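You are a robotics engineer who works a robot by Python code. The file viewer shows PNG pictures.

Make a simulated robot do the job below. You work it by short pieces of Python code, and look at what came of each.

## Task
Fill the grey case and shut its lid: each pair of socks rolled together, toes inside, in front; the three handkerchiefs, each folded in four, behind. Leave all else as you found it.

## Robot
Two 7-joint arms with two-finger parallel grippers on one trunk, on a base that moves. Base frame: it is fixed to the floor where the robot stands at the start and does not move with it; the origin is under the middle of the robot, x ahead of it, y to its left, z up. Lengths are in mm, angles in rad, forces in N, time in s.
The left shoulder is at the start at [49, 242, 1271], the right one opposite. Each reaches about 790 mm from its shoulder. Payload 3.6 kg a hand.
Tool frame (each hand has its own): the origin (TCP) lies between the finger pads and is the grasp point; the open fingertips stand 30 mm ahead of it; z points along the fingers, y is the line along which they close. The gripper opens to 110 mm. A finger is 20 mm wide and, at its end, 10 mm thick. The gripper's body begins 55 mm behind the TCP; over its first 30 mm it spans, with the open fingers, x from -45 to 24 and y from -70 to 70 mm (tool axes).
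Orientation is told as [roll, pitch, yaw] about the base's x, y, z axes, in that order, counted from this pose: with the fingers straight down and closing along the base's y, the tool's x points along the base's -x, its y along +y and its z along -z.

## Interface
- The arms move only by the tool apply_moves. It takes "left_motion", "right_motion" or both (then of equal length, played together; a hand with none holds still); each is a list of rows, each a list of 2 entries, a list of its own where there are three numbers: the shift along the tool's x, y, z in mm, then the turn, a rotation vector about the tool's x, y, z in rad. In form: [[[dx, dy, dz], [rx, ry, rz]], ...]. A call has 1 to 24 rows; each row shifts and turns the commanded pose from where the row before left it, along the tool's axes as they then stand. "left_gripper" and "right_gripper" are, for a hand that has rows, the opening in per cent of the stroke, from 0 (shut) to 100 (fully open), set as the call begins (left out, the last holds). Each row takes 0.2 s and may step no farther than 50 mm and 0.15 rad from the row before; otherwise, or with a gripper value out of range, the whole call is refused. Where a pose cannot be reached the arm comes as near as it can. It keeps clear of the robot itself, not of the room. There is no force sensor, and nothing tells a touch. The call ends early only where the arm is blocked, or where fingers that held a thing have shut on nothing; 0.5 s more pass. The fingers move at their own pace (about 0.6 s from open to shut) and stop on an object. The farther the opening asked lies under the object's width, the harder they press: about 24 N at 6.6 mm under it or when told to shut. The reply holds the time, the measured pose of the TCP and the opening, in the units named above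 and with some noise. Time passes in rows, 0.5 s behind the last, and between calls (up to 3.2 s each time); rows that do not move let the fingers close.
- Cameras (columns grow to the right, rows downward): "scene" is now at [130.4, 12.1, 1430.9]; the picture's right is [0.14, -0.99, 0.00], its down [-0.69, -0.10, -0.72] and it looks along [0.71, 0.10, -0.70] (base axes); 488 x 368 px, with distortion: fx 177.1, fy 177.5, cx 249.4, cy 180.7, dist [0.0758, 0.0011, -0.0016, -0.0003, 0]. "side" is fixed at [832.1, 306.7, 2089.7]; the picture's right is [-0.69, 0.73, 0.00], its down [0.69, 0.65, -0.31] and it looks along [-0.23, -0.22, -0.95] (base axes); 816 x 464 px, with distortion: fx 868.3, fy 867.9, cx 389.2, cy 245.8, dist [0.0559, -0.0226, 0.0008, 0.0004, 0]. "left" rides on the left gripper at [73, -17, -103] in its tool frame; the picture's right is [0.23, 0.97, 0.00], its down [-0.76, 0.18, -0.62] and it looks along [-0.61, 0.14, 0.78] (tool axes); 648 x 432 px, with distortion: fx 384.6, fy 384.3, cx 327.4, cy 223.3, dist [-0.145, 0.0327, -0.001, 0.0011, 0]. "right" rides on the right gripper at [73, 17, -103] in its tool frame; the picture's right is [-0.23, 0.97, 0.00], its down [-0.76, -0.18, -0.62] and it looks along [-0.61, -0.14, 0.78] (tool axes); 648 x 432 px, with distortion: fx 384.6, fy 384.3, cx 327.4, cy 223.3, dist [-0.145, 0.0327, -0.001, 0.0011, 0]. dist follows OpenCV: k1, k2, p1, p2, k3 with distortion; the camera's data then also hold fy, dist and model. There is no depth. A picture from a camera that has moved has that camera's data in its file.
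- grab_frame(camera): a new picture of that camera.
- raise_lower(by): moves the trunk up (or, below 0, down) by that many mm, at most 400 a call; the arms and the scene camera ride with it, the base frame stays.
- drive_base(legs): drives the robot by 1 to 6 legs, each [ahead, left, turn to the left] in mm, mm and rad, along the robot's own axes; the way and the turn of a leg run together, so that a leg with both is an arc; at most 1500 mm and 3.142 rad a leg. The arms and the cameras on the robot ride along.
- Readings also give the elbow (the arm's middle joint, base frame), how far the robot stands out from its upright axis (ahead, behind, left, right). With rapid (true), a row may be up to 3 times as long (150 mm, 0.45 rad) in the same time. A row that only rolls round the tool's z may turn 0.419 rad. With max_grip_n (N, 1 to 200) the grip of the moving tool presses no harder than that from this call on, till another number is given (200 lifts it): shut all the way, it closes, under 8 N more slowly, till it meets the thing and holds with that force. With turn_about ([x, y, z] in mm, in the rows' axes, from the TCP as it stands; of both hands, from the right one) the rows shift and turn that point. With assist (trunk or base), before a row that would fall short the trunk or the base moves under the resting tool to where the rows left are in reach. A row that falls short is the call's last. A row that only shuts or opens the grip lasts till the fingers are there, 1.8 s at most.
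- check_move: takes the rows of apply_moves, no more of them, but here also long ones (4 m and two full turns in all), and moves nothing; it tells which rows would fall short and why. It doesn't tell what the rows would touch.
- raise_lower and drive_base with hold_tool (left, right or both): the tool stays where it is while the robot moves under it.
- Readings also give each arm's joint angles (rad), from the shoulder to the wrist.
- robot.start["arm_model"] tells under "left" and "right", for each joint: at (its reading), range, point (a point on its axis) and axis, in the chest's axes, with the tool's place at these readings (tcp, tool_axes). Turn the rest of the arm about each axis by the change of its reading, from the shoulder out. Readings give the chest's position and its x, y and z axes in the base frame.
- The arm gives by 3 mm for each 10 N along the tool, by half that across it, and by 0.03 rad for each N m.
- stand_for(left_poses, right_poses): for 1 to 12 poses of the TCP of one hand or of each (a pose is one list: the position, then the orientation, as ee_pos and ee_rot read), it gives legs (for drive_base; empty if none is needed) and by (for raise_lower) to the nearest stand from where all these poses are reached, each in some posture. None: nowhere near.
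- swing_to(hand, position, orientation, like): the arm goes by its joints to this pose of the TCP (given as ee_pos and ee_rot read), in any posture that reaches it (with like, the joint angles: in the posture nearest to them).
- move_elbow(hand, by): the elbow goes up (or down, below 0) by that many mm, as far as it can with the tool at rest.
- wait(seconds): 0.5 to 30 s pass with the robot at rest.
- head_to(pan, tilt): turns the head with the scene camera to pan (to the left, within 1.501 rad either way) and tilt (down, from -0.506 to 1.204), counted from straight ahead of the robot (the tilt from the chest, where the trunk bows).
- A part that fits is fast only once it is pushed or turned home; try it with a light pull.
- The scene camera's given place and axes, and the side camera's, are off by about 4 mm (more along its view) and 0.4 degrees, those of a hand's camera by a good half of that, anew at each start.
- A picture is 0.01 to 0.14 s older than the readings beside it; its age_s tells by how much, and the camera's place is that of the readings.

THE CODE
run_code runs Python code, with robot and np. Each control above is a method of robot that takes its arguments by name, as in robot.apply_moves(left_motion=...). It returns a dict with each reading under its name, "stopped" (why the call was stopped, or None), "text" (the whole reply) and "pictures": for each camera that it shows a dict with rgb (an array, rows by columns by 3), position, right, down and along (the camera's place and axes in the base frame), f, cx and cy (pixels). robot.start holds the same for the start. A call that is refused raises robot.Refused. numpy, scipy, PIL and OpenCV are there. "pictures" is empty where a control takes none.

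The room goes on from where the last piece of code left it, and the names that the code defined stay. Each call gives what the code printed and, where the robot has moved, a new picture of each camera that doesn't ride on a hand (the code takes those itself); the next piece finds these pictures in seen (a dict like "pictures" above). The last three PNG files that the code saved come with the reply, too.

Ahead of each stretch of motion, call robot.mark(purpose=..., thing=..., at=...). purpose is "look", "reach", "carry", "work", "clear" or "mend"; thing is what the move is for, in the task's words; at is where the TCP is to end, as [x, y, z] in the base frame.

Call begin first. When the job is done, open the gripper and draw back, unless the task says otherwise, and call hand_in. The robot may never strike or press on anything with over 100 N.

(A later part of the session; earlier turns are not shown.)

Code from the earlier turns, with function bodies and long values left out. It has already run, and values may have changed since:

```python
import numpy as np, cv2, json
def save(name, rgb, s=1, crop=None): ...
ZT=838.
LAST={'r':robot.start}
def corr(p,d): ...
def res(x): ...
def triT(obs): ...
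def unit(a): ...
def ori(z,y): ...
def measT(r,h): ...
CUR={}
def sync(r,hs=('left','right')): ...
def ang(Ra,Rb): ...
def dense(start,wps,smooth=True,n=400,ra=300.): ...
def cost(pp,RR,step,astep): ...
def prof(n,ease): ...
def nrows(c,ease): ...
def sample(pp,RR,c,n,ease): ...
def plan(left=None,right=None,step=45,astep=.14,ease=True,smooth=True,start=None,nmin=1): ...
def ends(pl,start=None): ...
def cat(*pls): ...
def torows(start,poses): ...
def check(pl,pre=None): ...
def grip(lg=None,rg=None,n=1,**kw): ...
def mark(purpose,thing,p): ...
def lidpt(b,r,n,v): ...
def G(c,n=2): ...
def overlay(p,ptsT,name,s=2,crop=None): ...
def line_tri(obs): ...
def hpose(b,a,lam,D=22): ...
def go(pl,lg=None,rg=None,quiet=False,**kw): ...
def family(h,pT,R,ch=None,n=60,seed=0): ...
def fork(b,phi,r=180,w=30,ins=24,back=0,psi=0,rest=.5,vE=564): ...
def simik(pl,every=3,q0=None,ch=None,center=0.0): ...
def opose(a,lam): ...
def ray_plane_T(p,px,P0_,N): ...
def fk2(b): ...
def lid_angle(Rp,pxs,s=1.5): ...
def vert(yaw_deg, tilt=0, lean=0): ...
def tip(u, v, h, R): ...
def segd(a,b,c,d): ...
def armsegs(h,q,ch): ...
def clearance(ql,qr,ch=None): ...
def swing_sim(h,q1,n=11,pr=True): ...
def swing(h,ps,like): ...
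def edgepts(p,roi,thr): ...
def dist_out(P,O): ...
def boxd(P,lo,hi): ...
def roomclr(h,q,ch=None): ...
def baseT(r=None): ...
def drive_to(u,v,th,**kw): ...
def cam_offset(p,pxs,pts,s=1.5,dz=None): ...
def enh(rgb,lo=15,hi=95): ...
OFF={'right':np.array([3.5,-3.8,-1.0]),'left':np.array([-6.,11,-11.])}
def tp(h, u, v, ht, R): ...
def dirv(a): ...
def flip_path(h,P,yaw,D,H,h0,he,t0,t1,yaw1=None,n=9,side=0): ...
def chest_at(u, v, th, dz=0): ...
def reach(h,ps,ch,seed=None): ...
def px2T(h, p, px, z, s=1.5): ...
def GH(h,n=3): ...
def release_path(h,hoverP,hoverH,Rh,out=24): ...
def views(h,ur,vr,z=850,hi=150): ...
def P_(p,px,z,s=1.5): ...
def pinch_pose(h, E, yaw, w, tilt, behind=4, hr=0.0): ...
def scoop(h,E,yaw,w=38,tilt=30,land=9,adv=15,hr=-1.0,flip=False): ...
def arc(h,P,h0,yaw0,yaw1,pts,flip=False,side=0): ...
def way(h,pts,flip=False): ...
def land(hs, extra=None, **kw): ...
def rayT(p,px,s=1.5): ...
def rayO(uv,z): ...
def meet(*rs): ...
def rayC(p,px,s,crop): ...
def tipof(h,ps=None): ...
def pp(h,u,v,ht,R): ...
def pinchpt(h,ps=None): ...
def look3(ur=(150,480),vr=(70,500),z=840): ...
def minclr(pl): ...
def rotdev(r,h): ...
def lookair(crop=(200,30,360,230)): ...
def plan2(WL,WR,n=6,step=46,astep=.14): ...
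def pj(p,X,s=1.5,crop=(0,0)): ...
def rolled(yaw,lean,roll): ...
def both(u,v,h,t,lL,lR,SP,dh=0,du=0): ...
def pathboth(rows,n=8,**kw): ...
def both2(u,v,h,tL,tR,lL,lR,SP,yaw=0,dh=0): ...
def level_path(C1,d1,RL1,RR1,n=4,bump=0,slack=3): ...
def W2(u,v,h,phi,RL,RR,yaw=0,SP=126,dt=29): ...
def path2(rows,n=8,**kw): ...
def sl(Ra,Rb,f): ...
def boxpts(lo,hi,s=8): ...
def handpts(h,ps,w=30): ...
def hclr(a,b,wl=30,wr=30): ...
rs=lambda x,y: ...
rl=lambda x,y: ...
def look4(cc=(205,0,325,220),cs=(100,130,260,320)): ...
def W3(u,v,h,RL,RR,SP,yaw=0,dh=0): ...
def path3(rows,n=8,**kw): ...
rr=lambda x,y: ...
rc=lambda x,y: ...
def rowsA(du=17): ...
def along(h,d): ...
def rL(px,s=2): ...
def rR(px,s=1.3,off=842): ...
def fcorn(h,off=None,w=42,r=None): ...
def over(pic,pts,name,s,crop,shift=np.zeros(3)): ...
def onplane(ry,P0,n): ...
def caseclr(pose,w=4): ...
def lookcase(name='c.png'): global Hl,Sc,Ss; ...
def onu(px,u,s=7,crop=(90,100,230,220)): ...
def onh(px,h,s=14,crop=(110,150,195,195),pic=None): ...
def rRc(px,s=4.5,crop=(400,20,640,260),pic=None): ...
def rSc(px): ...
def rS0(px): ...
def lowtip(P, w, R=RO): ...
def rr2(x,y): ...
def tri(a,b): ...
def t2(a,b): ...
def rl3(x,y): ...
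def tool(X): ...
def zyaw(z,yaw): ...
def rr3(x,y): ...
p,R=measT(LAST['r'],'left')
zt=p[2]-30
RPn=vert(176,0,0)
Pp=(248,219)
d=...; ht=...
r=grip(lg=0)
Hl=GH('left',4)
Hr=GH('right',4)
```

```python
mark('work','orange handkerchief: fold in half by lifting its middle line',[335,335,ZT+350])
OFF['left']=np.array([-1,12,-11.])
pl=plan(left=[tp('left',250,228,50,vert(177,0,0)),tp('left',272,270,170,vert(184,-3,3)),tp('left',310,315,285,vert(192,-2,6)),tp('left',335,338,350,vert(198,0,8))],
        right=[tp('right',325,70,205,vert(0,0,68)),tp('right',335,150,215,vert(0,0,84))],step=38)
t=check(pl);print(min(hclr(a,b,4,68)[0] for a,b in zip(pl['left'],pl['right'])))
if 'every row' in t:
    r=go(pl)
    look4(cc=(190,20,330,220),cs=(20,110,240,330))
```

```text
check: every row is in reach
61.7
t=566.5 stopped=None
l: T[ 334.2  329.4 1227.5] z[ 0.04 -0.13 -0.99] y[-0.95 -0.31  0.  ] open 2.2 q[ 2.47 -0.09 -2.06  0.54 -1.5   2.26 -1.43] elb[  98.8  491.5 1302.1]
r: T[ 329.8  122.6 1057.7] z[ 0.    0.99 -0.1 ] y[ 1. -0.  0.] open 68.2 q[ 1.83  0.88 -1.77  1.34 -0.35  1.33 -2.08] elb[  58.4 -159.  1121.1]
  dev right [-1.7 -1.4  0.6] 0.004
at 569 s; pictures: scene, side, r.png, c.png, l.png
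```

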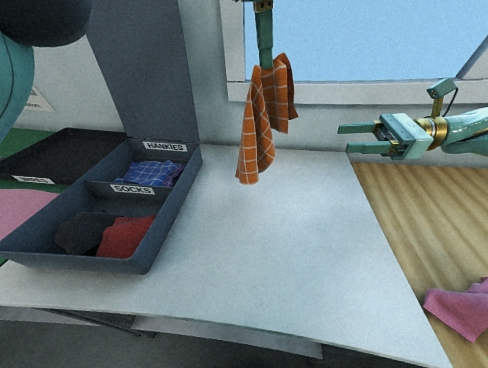

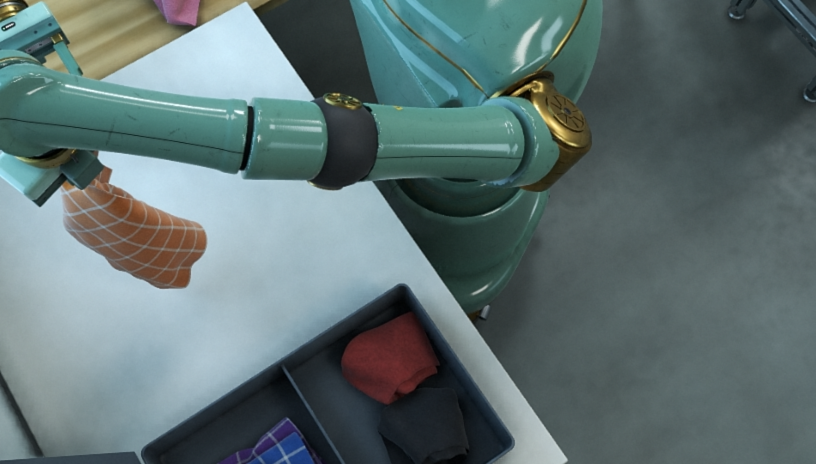

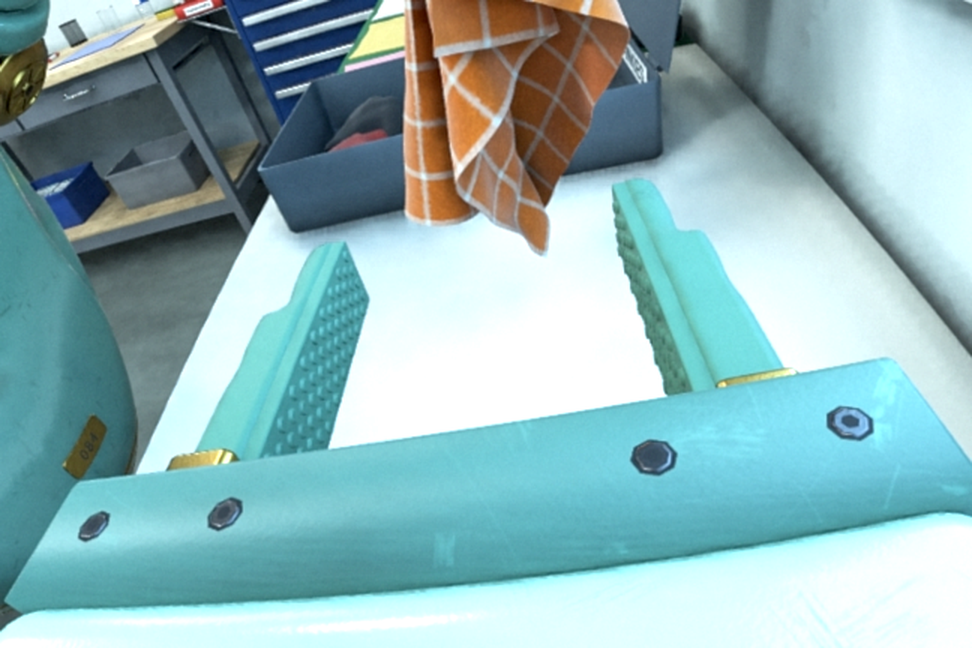

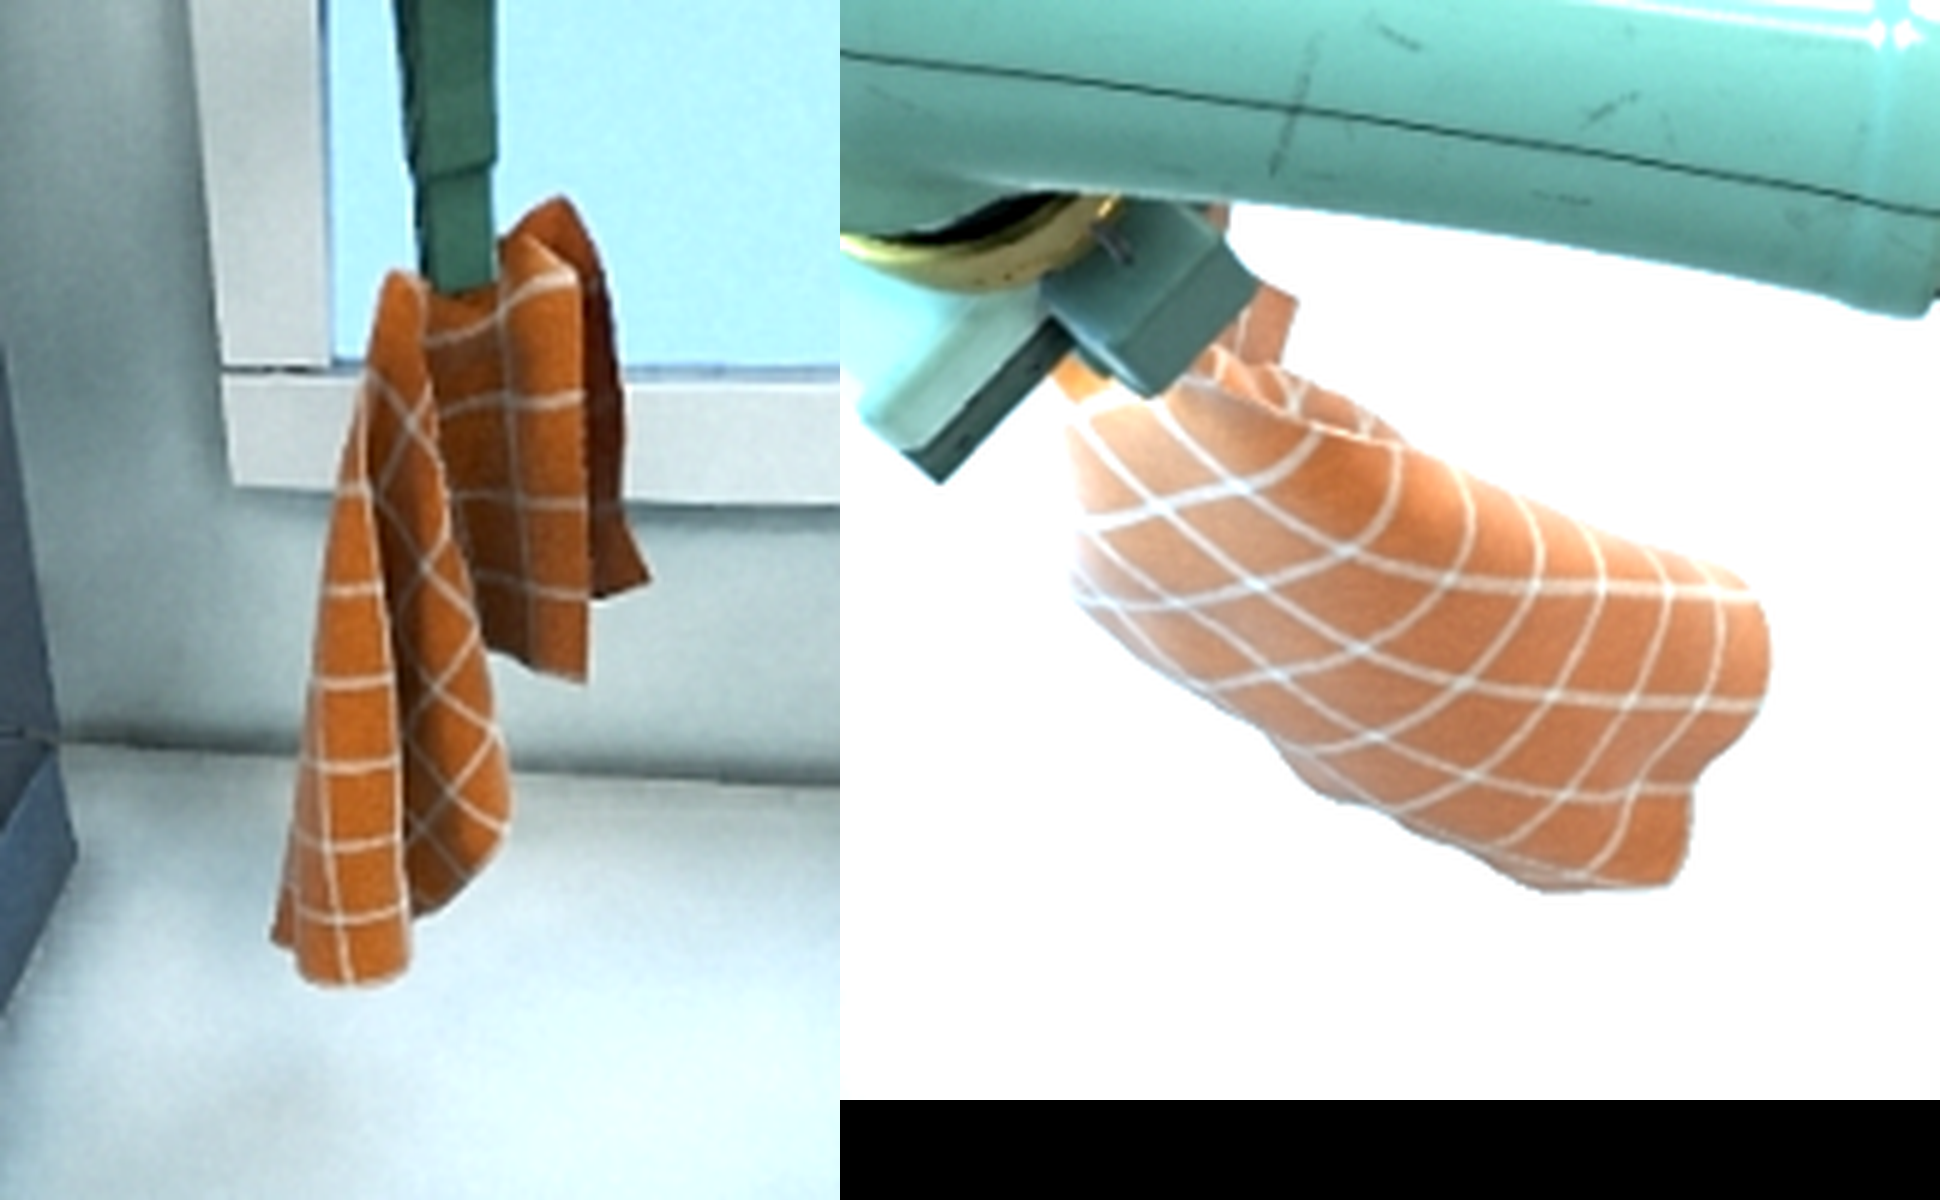

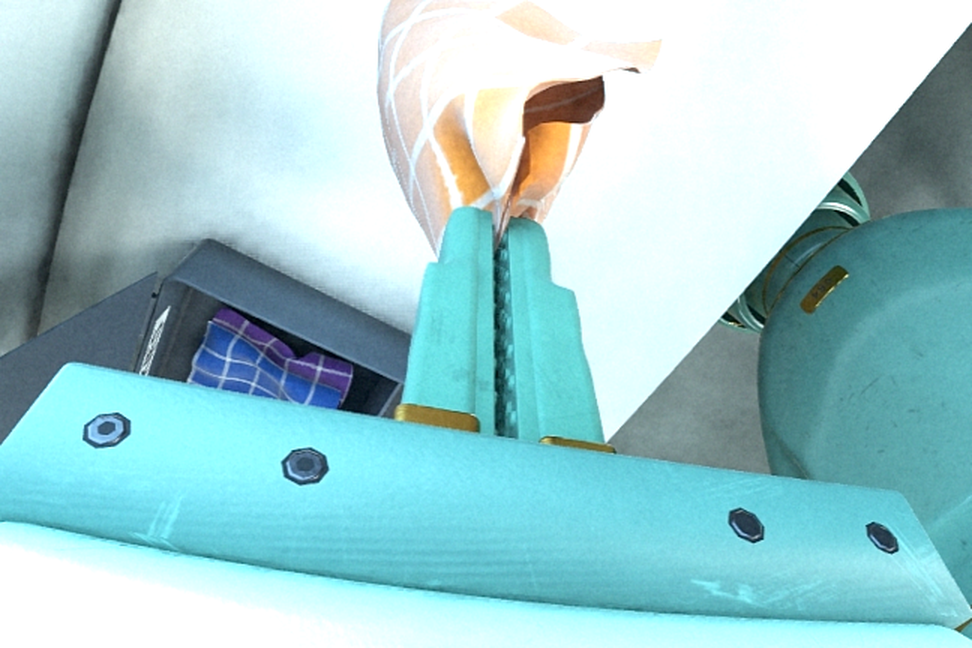

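```python
def rl2(x,y):
    o,d=rl(x,y);return o+OFF['left'],d
print('N',meet(rc(585,685),rr2(436,57),rs(1298,297)))
for px in [(662,40),(640,72)]:print('F',px,meet(rc(653,580),rl2(*px)),'N?',meet(rc(585,685),rl2(*px)))
print('F side',meet(rc(653,580),rs(1228,205)))
print('N b1',meet(rc(530,665),rr2(487,45)))
save('r.png',enh(Hr['rgb'],10,200),5,(250,0,440,180))
save('l.png',enh(Hl['rgb'],60,255),5,(240,0,460,170))
```

```text
N (array([316.2, 274.4, 230.4]), [2.8, 2.6, 2.9])
F (662, 40) (array([307.8, 269.6, 276.9]), [9.0, 9.0]) N? (array([299.1, 276.5, 242.4]), [2.0, 2.0])
F (640, 72) (array([307.2, 275.8, 277.5]), [15.0, 15.0]) N? (array([298.6, 283.6, 242.3]), [5.1, 5.1])
F side (array([314.9, 261.8, 273.1]), [2.8, 2.8])
N b1 (array([339.9, 296.1, 223.9]), [2.7, 2.7])
at 569 s; pictures: r.png, l.png
```

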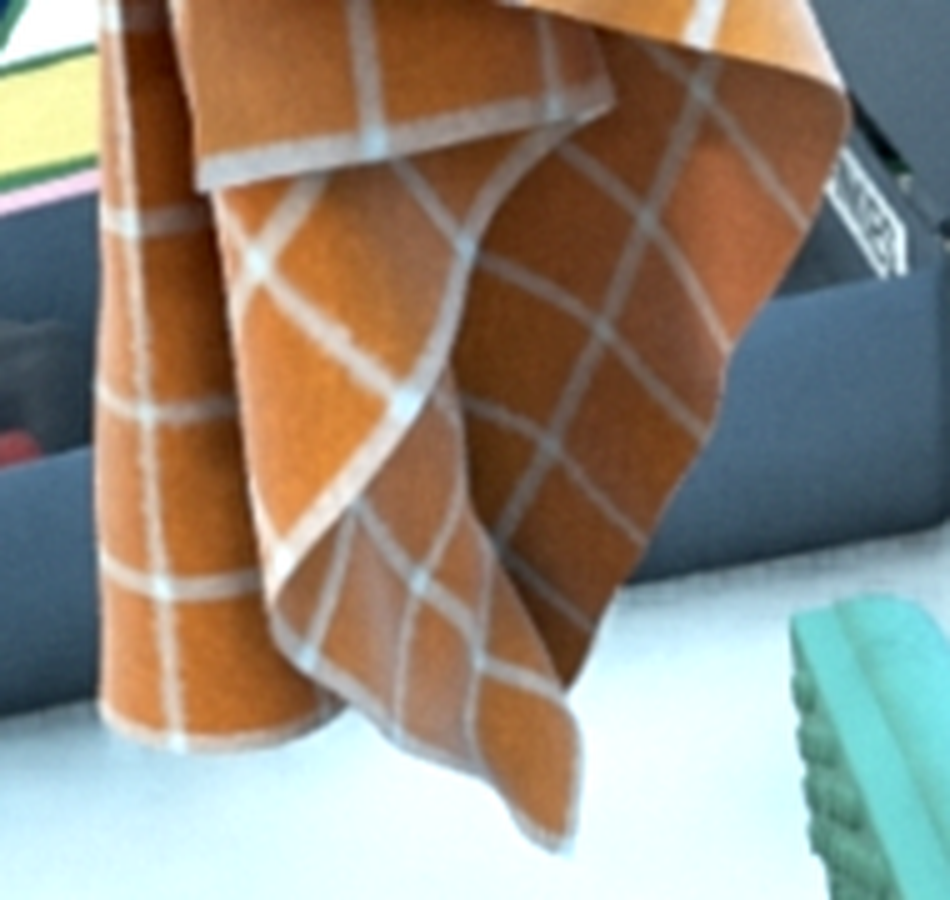

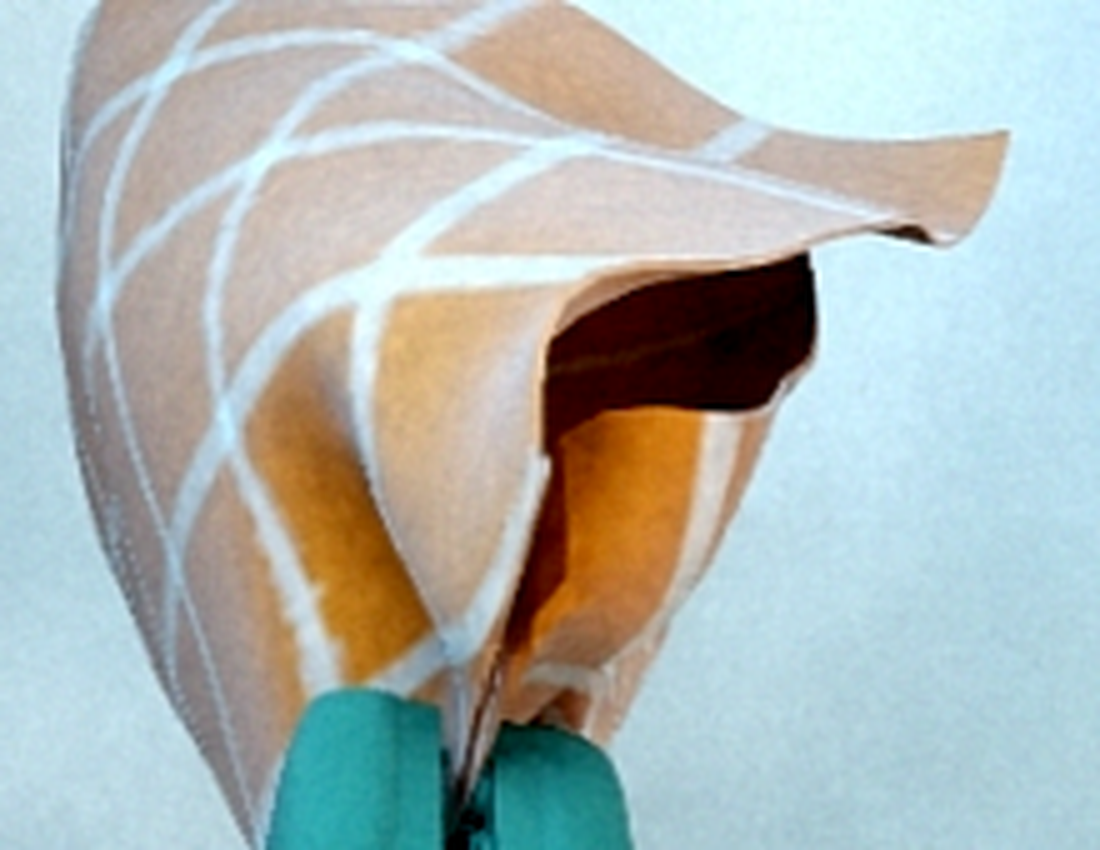

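```python
pl=plan(left=[tp('left',335,345,350,vert(246,10,8))],right=[tp('right',338,205,252,vert(-4,0,86))],step=38,astep=.12)
t=check(pl);print(min(hclr(a,b,4,68)[0] for a,b in zip(pl['left'],pl['right'])))
if 'every row' in t:
    r=go(pl)
    look4(cc=(190,20,340,200),cs=(20,110,240,330));save('l.png',enh(Hl['rgb'],60,255),4,(200,0,480,190))
```

```text
check: every row is in reach
156.8
t=570.9 stopped=None
l: T[ 334.2  339.4 1227.6] z[ 0.06 -0.22 -0.97] y[-0.4  -0.9   0.18] open 2.0 q[ 2.48  0.04 -1.96  0.74 -1.43  2.08 -0.4 ] elb[  99.2  532.8 1308.8]
r: T[ 330.7  177.  1094. ] z[ 0.07  1.   -0.06] y[ 1.   -0.07 -0.  ] open 68.2 q[ 1.86  0.85 -1.71  1.49 -0.24  1.04 -1.91] elb[  64.7 -152.3 1129.2]
  dev right [-1.7 -1.9  0.9] 0.007
at 574 s; pictures: scene, side, r.png, c.png, l.png
```

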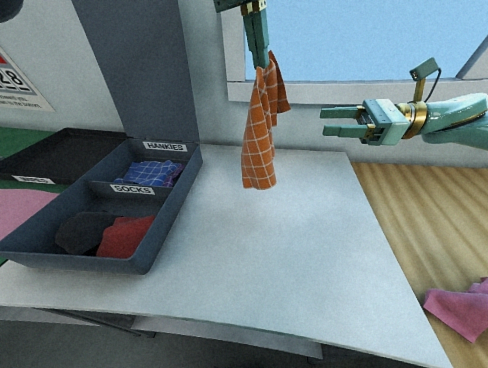

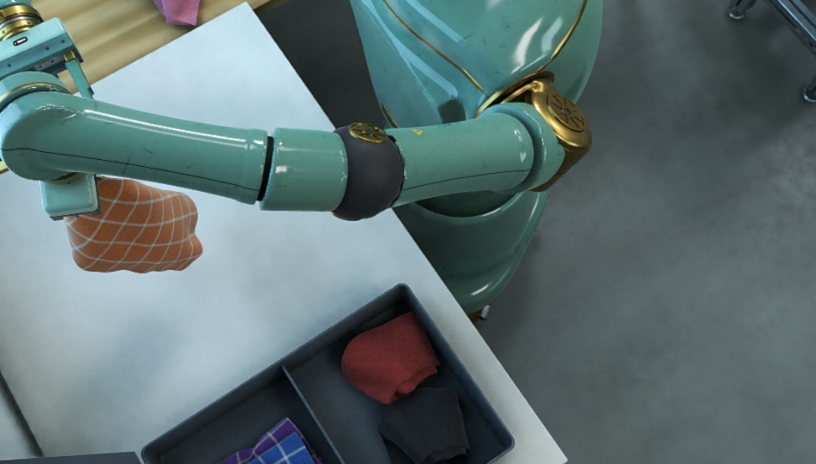

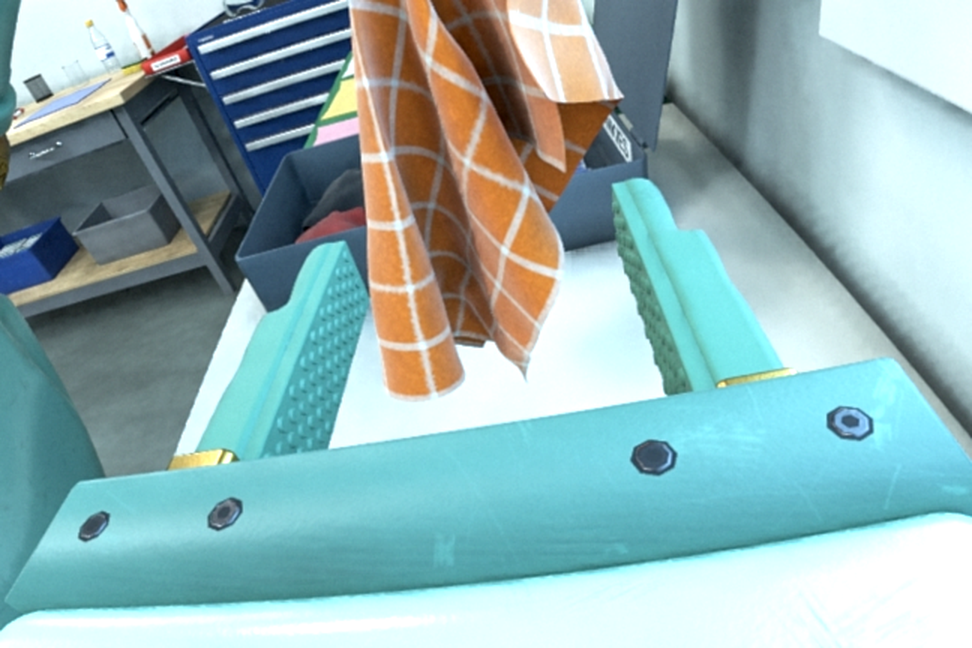

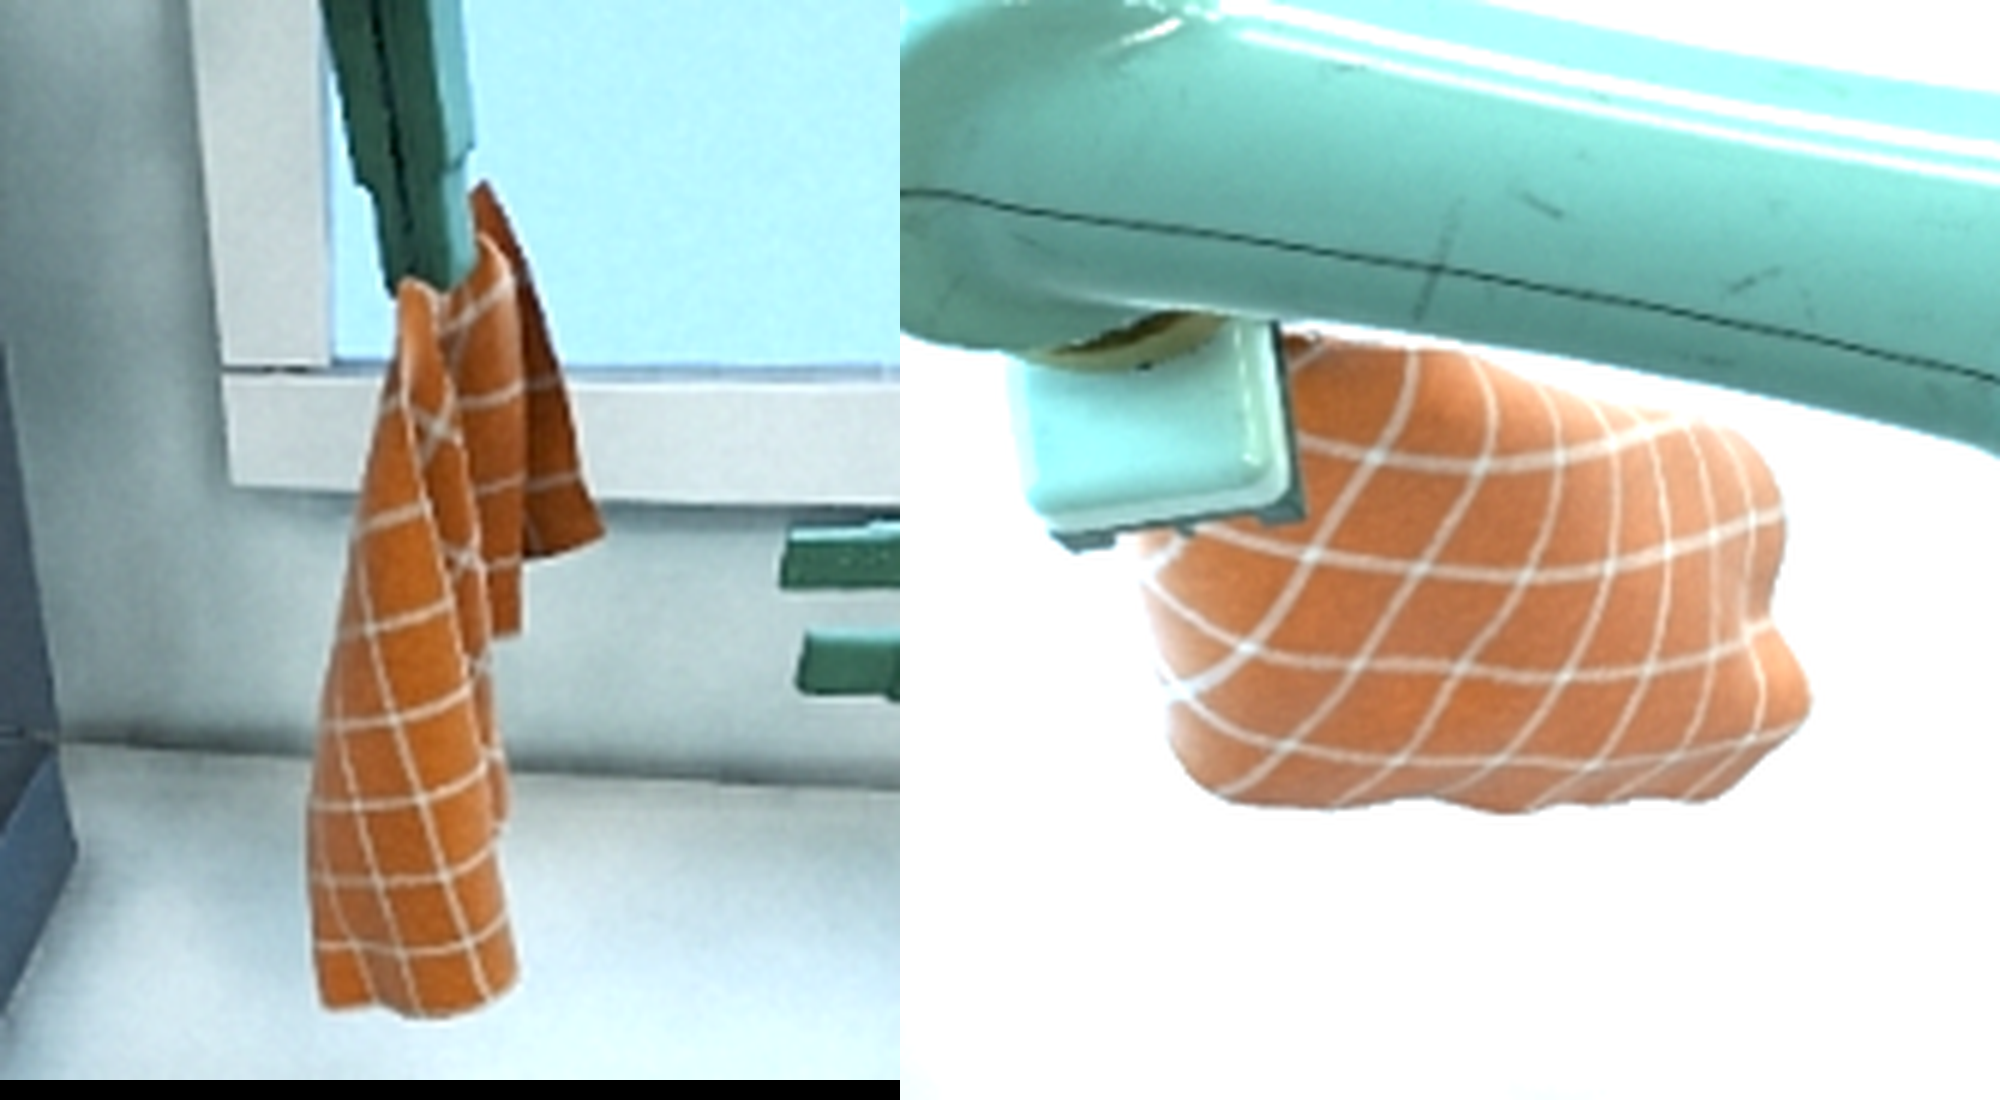

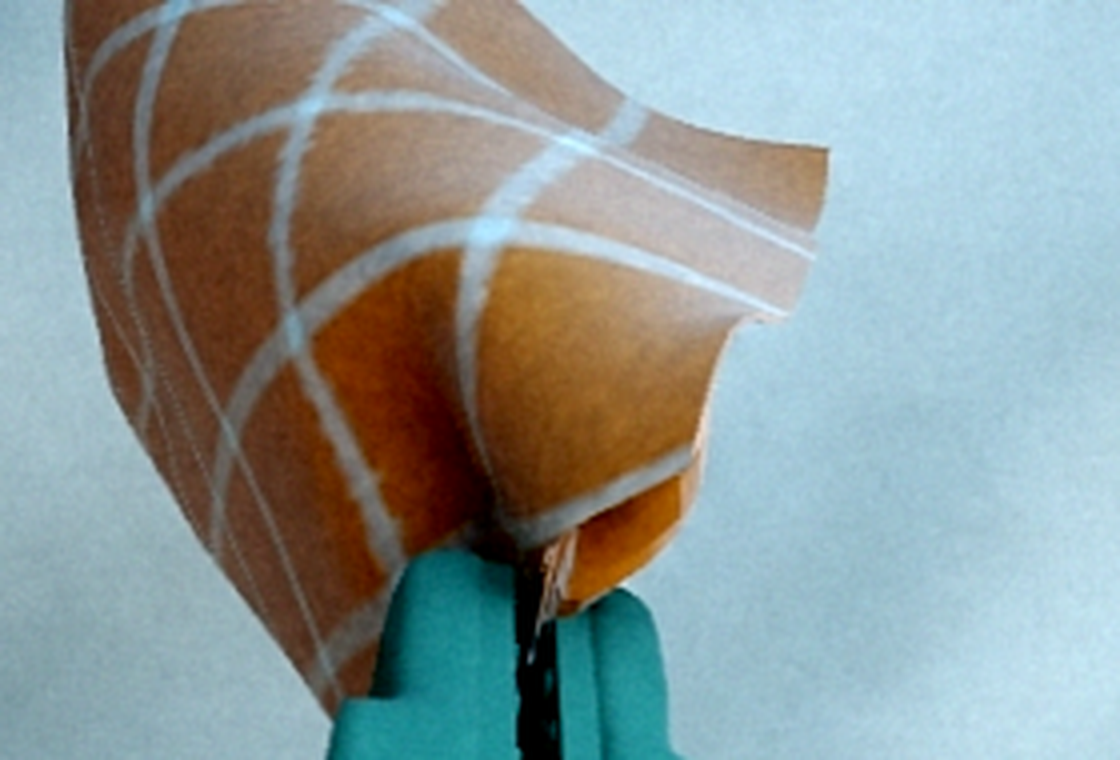

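```python
print('F',meet(rc(605,537),rr2(624,97)),meet(rc(605,537),rr2(560,101)))
print('N',meet(rc(522,635),rr2(566,170)))
print('Fb1',meet(rc(545,555),rr2(560,101)),meet(rc(545,555),rr2(624,97)))
print('Fup',meet(rc(580,480),rr2(598,55)))
print(tipof('left'))
save('r.png',enh(Hr['rgb'],10,230),7,(290,0,440,150))
Sc=G('scene',8);save('c.png',enh(Sc['rgb'],0,200),14,(240,35,305,135))
```

```text
F (array([394. , 269.9, 256. ]), [0.1, 0.1]) (array([372.6, 271.4, 262.1]), [2.7, 2.7])
N (array([373.5, 299.4, 220.3]), [1.9, 1.9])
Fb1 (array([375.3, 293.9, 253.4]), [2.5, 2.5]) (array([399.3, 293.4, 246.1]), [0.5, 0.5])
Fup (array([390.8, 282.5, 273.8]), [5.2, 5.2])
[335. 345. 350.]
at 574 s; pictures: r.png, c.png
```

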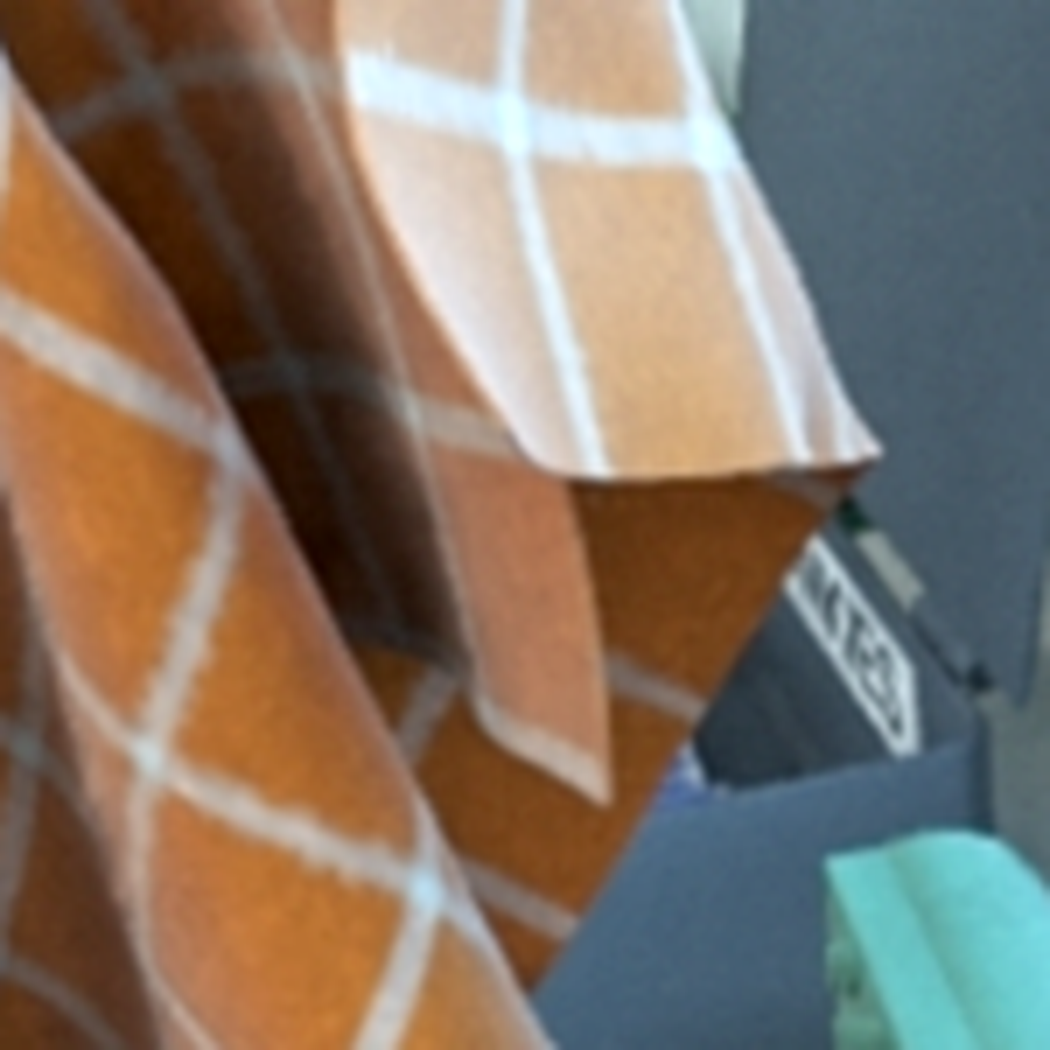

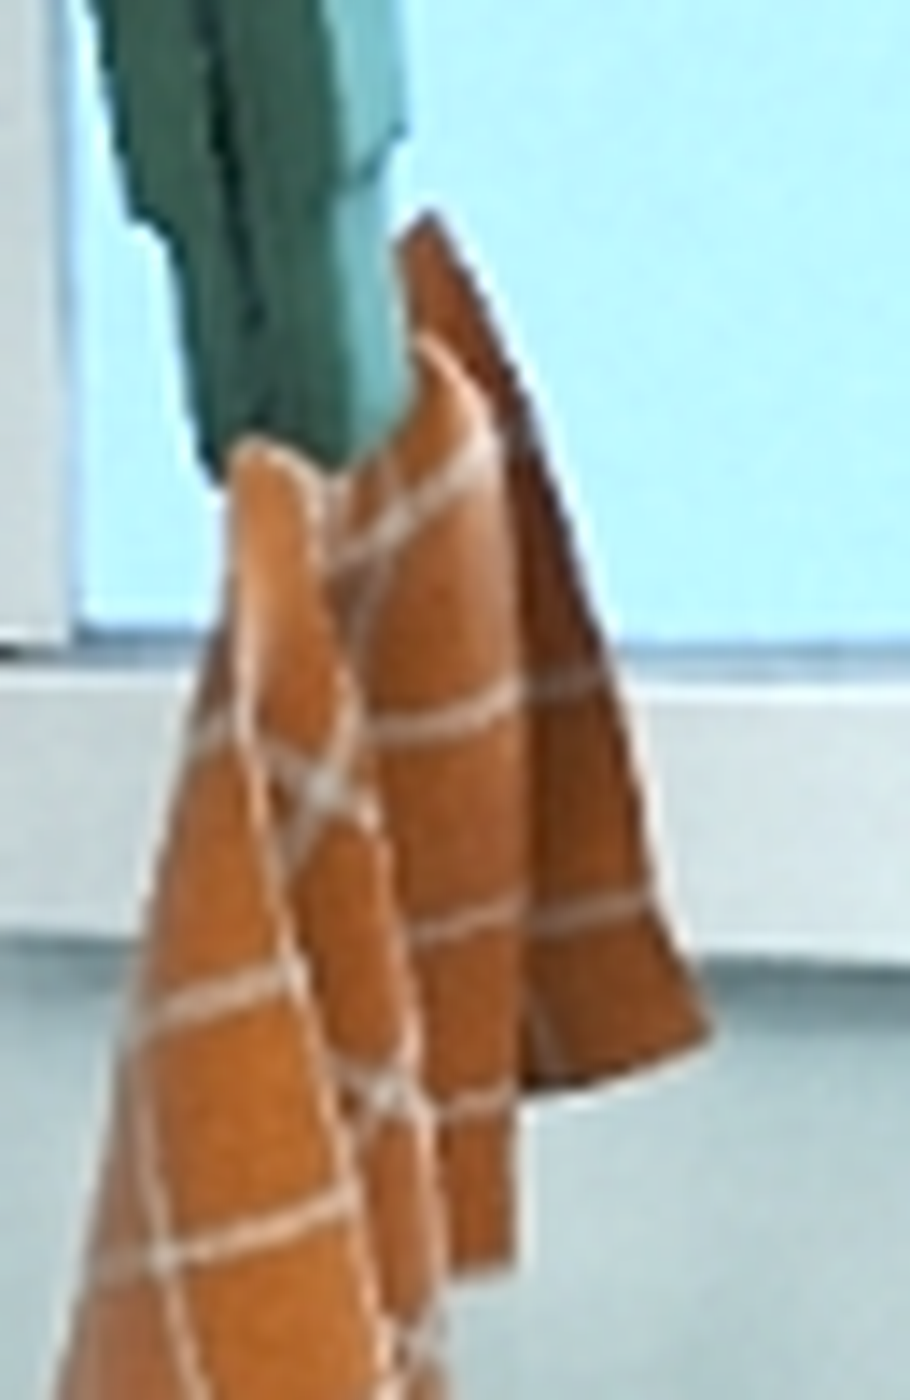

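```python
cz=(290,0,440,150);cq=(240,35,305,135)
def tz(a,b):
    o,d=rayC(Hr,a,7,cz);return meet((o+OFF['right'],d),rayC(Sc,b,14,cq))
for n,a,b in [('F',(520,455),(712,1035)),('F?',(480,400),(712,1035)),('F??',(420,295),(712,1035)),('Fup',(345,70),(655,900)),('Fb1',(605,475),(555,1085)),('N',(608,803),(515,1275)),('Nup',(545,450),(515,1100))]:print(n,tz(a,b))
o,d=rayC(Hl,(828,150),4,(200,0,480,190));print('F left+scene',meet((o+OFF['left'],d),rayC(Sc,(712,1035),14,cq)))
```

```text
F (array([368.4, 271.9, 264.7]), [3.2, 3.2])
F? (array([365.7, 272.7, 267.6]), [1.5, 1.5])
F?? (array([361.7, 274.1, 272.7]), [1.8, 1.8])
Fup (array([361.5, 285.7, 290. ]), [1.4, 1.4])
Fb1 (array([377.4, 296.5, 252. ]), [2.8, 2.8])
N (array([373.2, 299.8, 219.5]), [2.2, 2.2])
Nup (array([373.3, 303.6, 251.9]), [1.9, 1.9])
F left+scene (array([359.9, 282.4, 268.1]), [9.3, 9.3])
at 574 s; pictures: none, as the robot has not moved
```

```python
RC=vert(-15,10,88);TC=np.array([370.5,291,268.])
mark('mend','orange handkerchief: even up the two corners',TC+[0,0,ZT])
pl=plan(right=[tp('right',*(TC-48*RC[:,2]),RC),tp('right',*TC,RC)],step=26)
t=check(pl);simik(pl,3);print(min(hclr(CUR['left'],b,4,44)[0] for b in pl['right']))
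if 'every row' in t:
    r=go(pl,rg=42)
    look4(cc=(220,30,340,160),cs=(20,110,240,330));save('r.png',enh(Hr['rgb'],10,230),3,(150,0,500,290));save('l.png',enh(Hl['rgb'],30,255),2.5,(150,0,648,250))
```

```text
check: every row is in reach
r 0 [ 336.  187. 1101.] [ 1.86  0.85 -1.69  1.53 -0.21  0.92 -1.89] err 0.0 0.0 elb [  65. -153. 1130.]
r 3 [ 356.  254. 1109.] [ 1.82  0.73 -1.63  1.59 -0.12  0.54 -1.89] err 0.0 0.0 elb [  91. -123. 1124.]
r 4 [ 359.  266. 1108.] [ 1.82  0.69 -1.63  1.57 -0.12  0.52 -1.89] err 0.0 0.0 elb [  98. -115. 1124.]
86.4
t=575.1 stopped=None
l: T[ 334.1  338.9 1227.9] z[ 0.06 -0.22 -0.97] y[-0.4  -0.9   0.18] open 2.0 q[ 2.48  0.04 -1.96  0.74 -1.43  2.08 -0.4 ] elb[  99.1  532.8 1310.2]
r: T[ 357.2  264.  1109.7] z[ 0.26  0.96 -0.03] y[ 0.95 -0.25  0.17] open 42.2 q[ 1.82  0.7  -1.63  1.58 -0.1   0.52 -1.9 ] elb[  95.3 -116.9 1126.1]
  dev right [-1.8 -1.9  1.7] 0.006
at 575 s; pictures: scene, side, c.png, r.png, l.png
```

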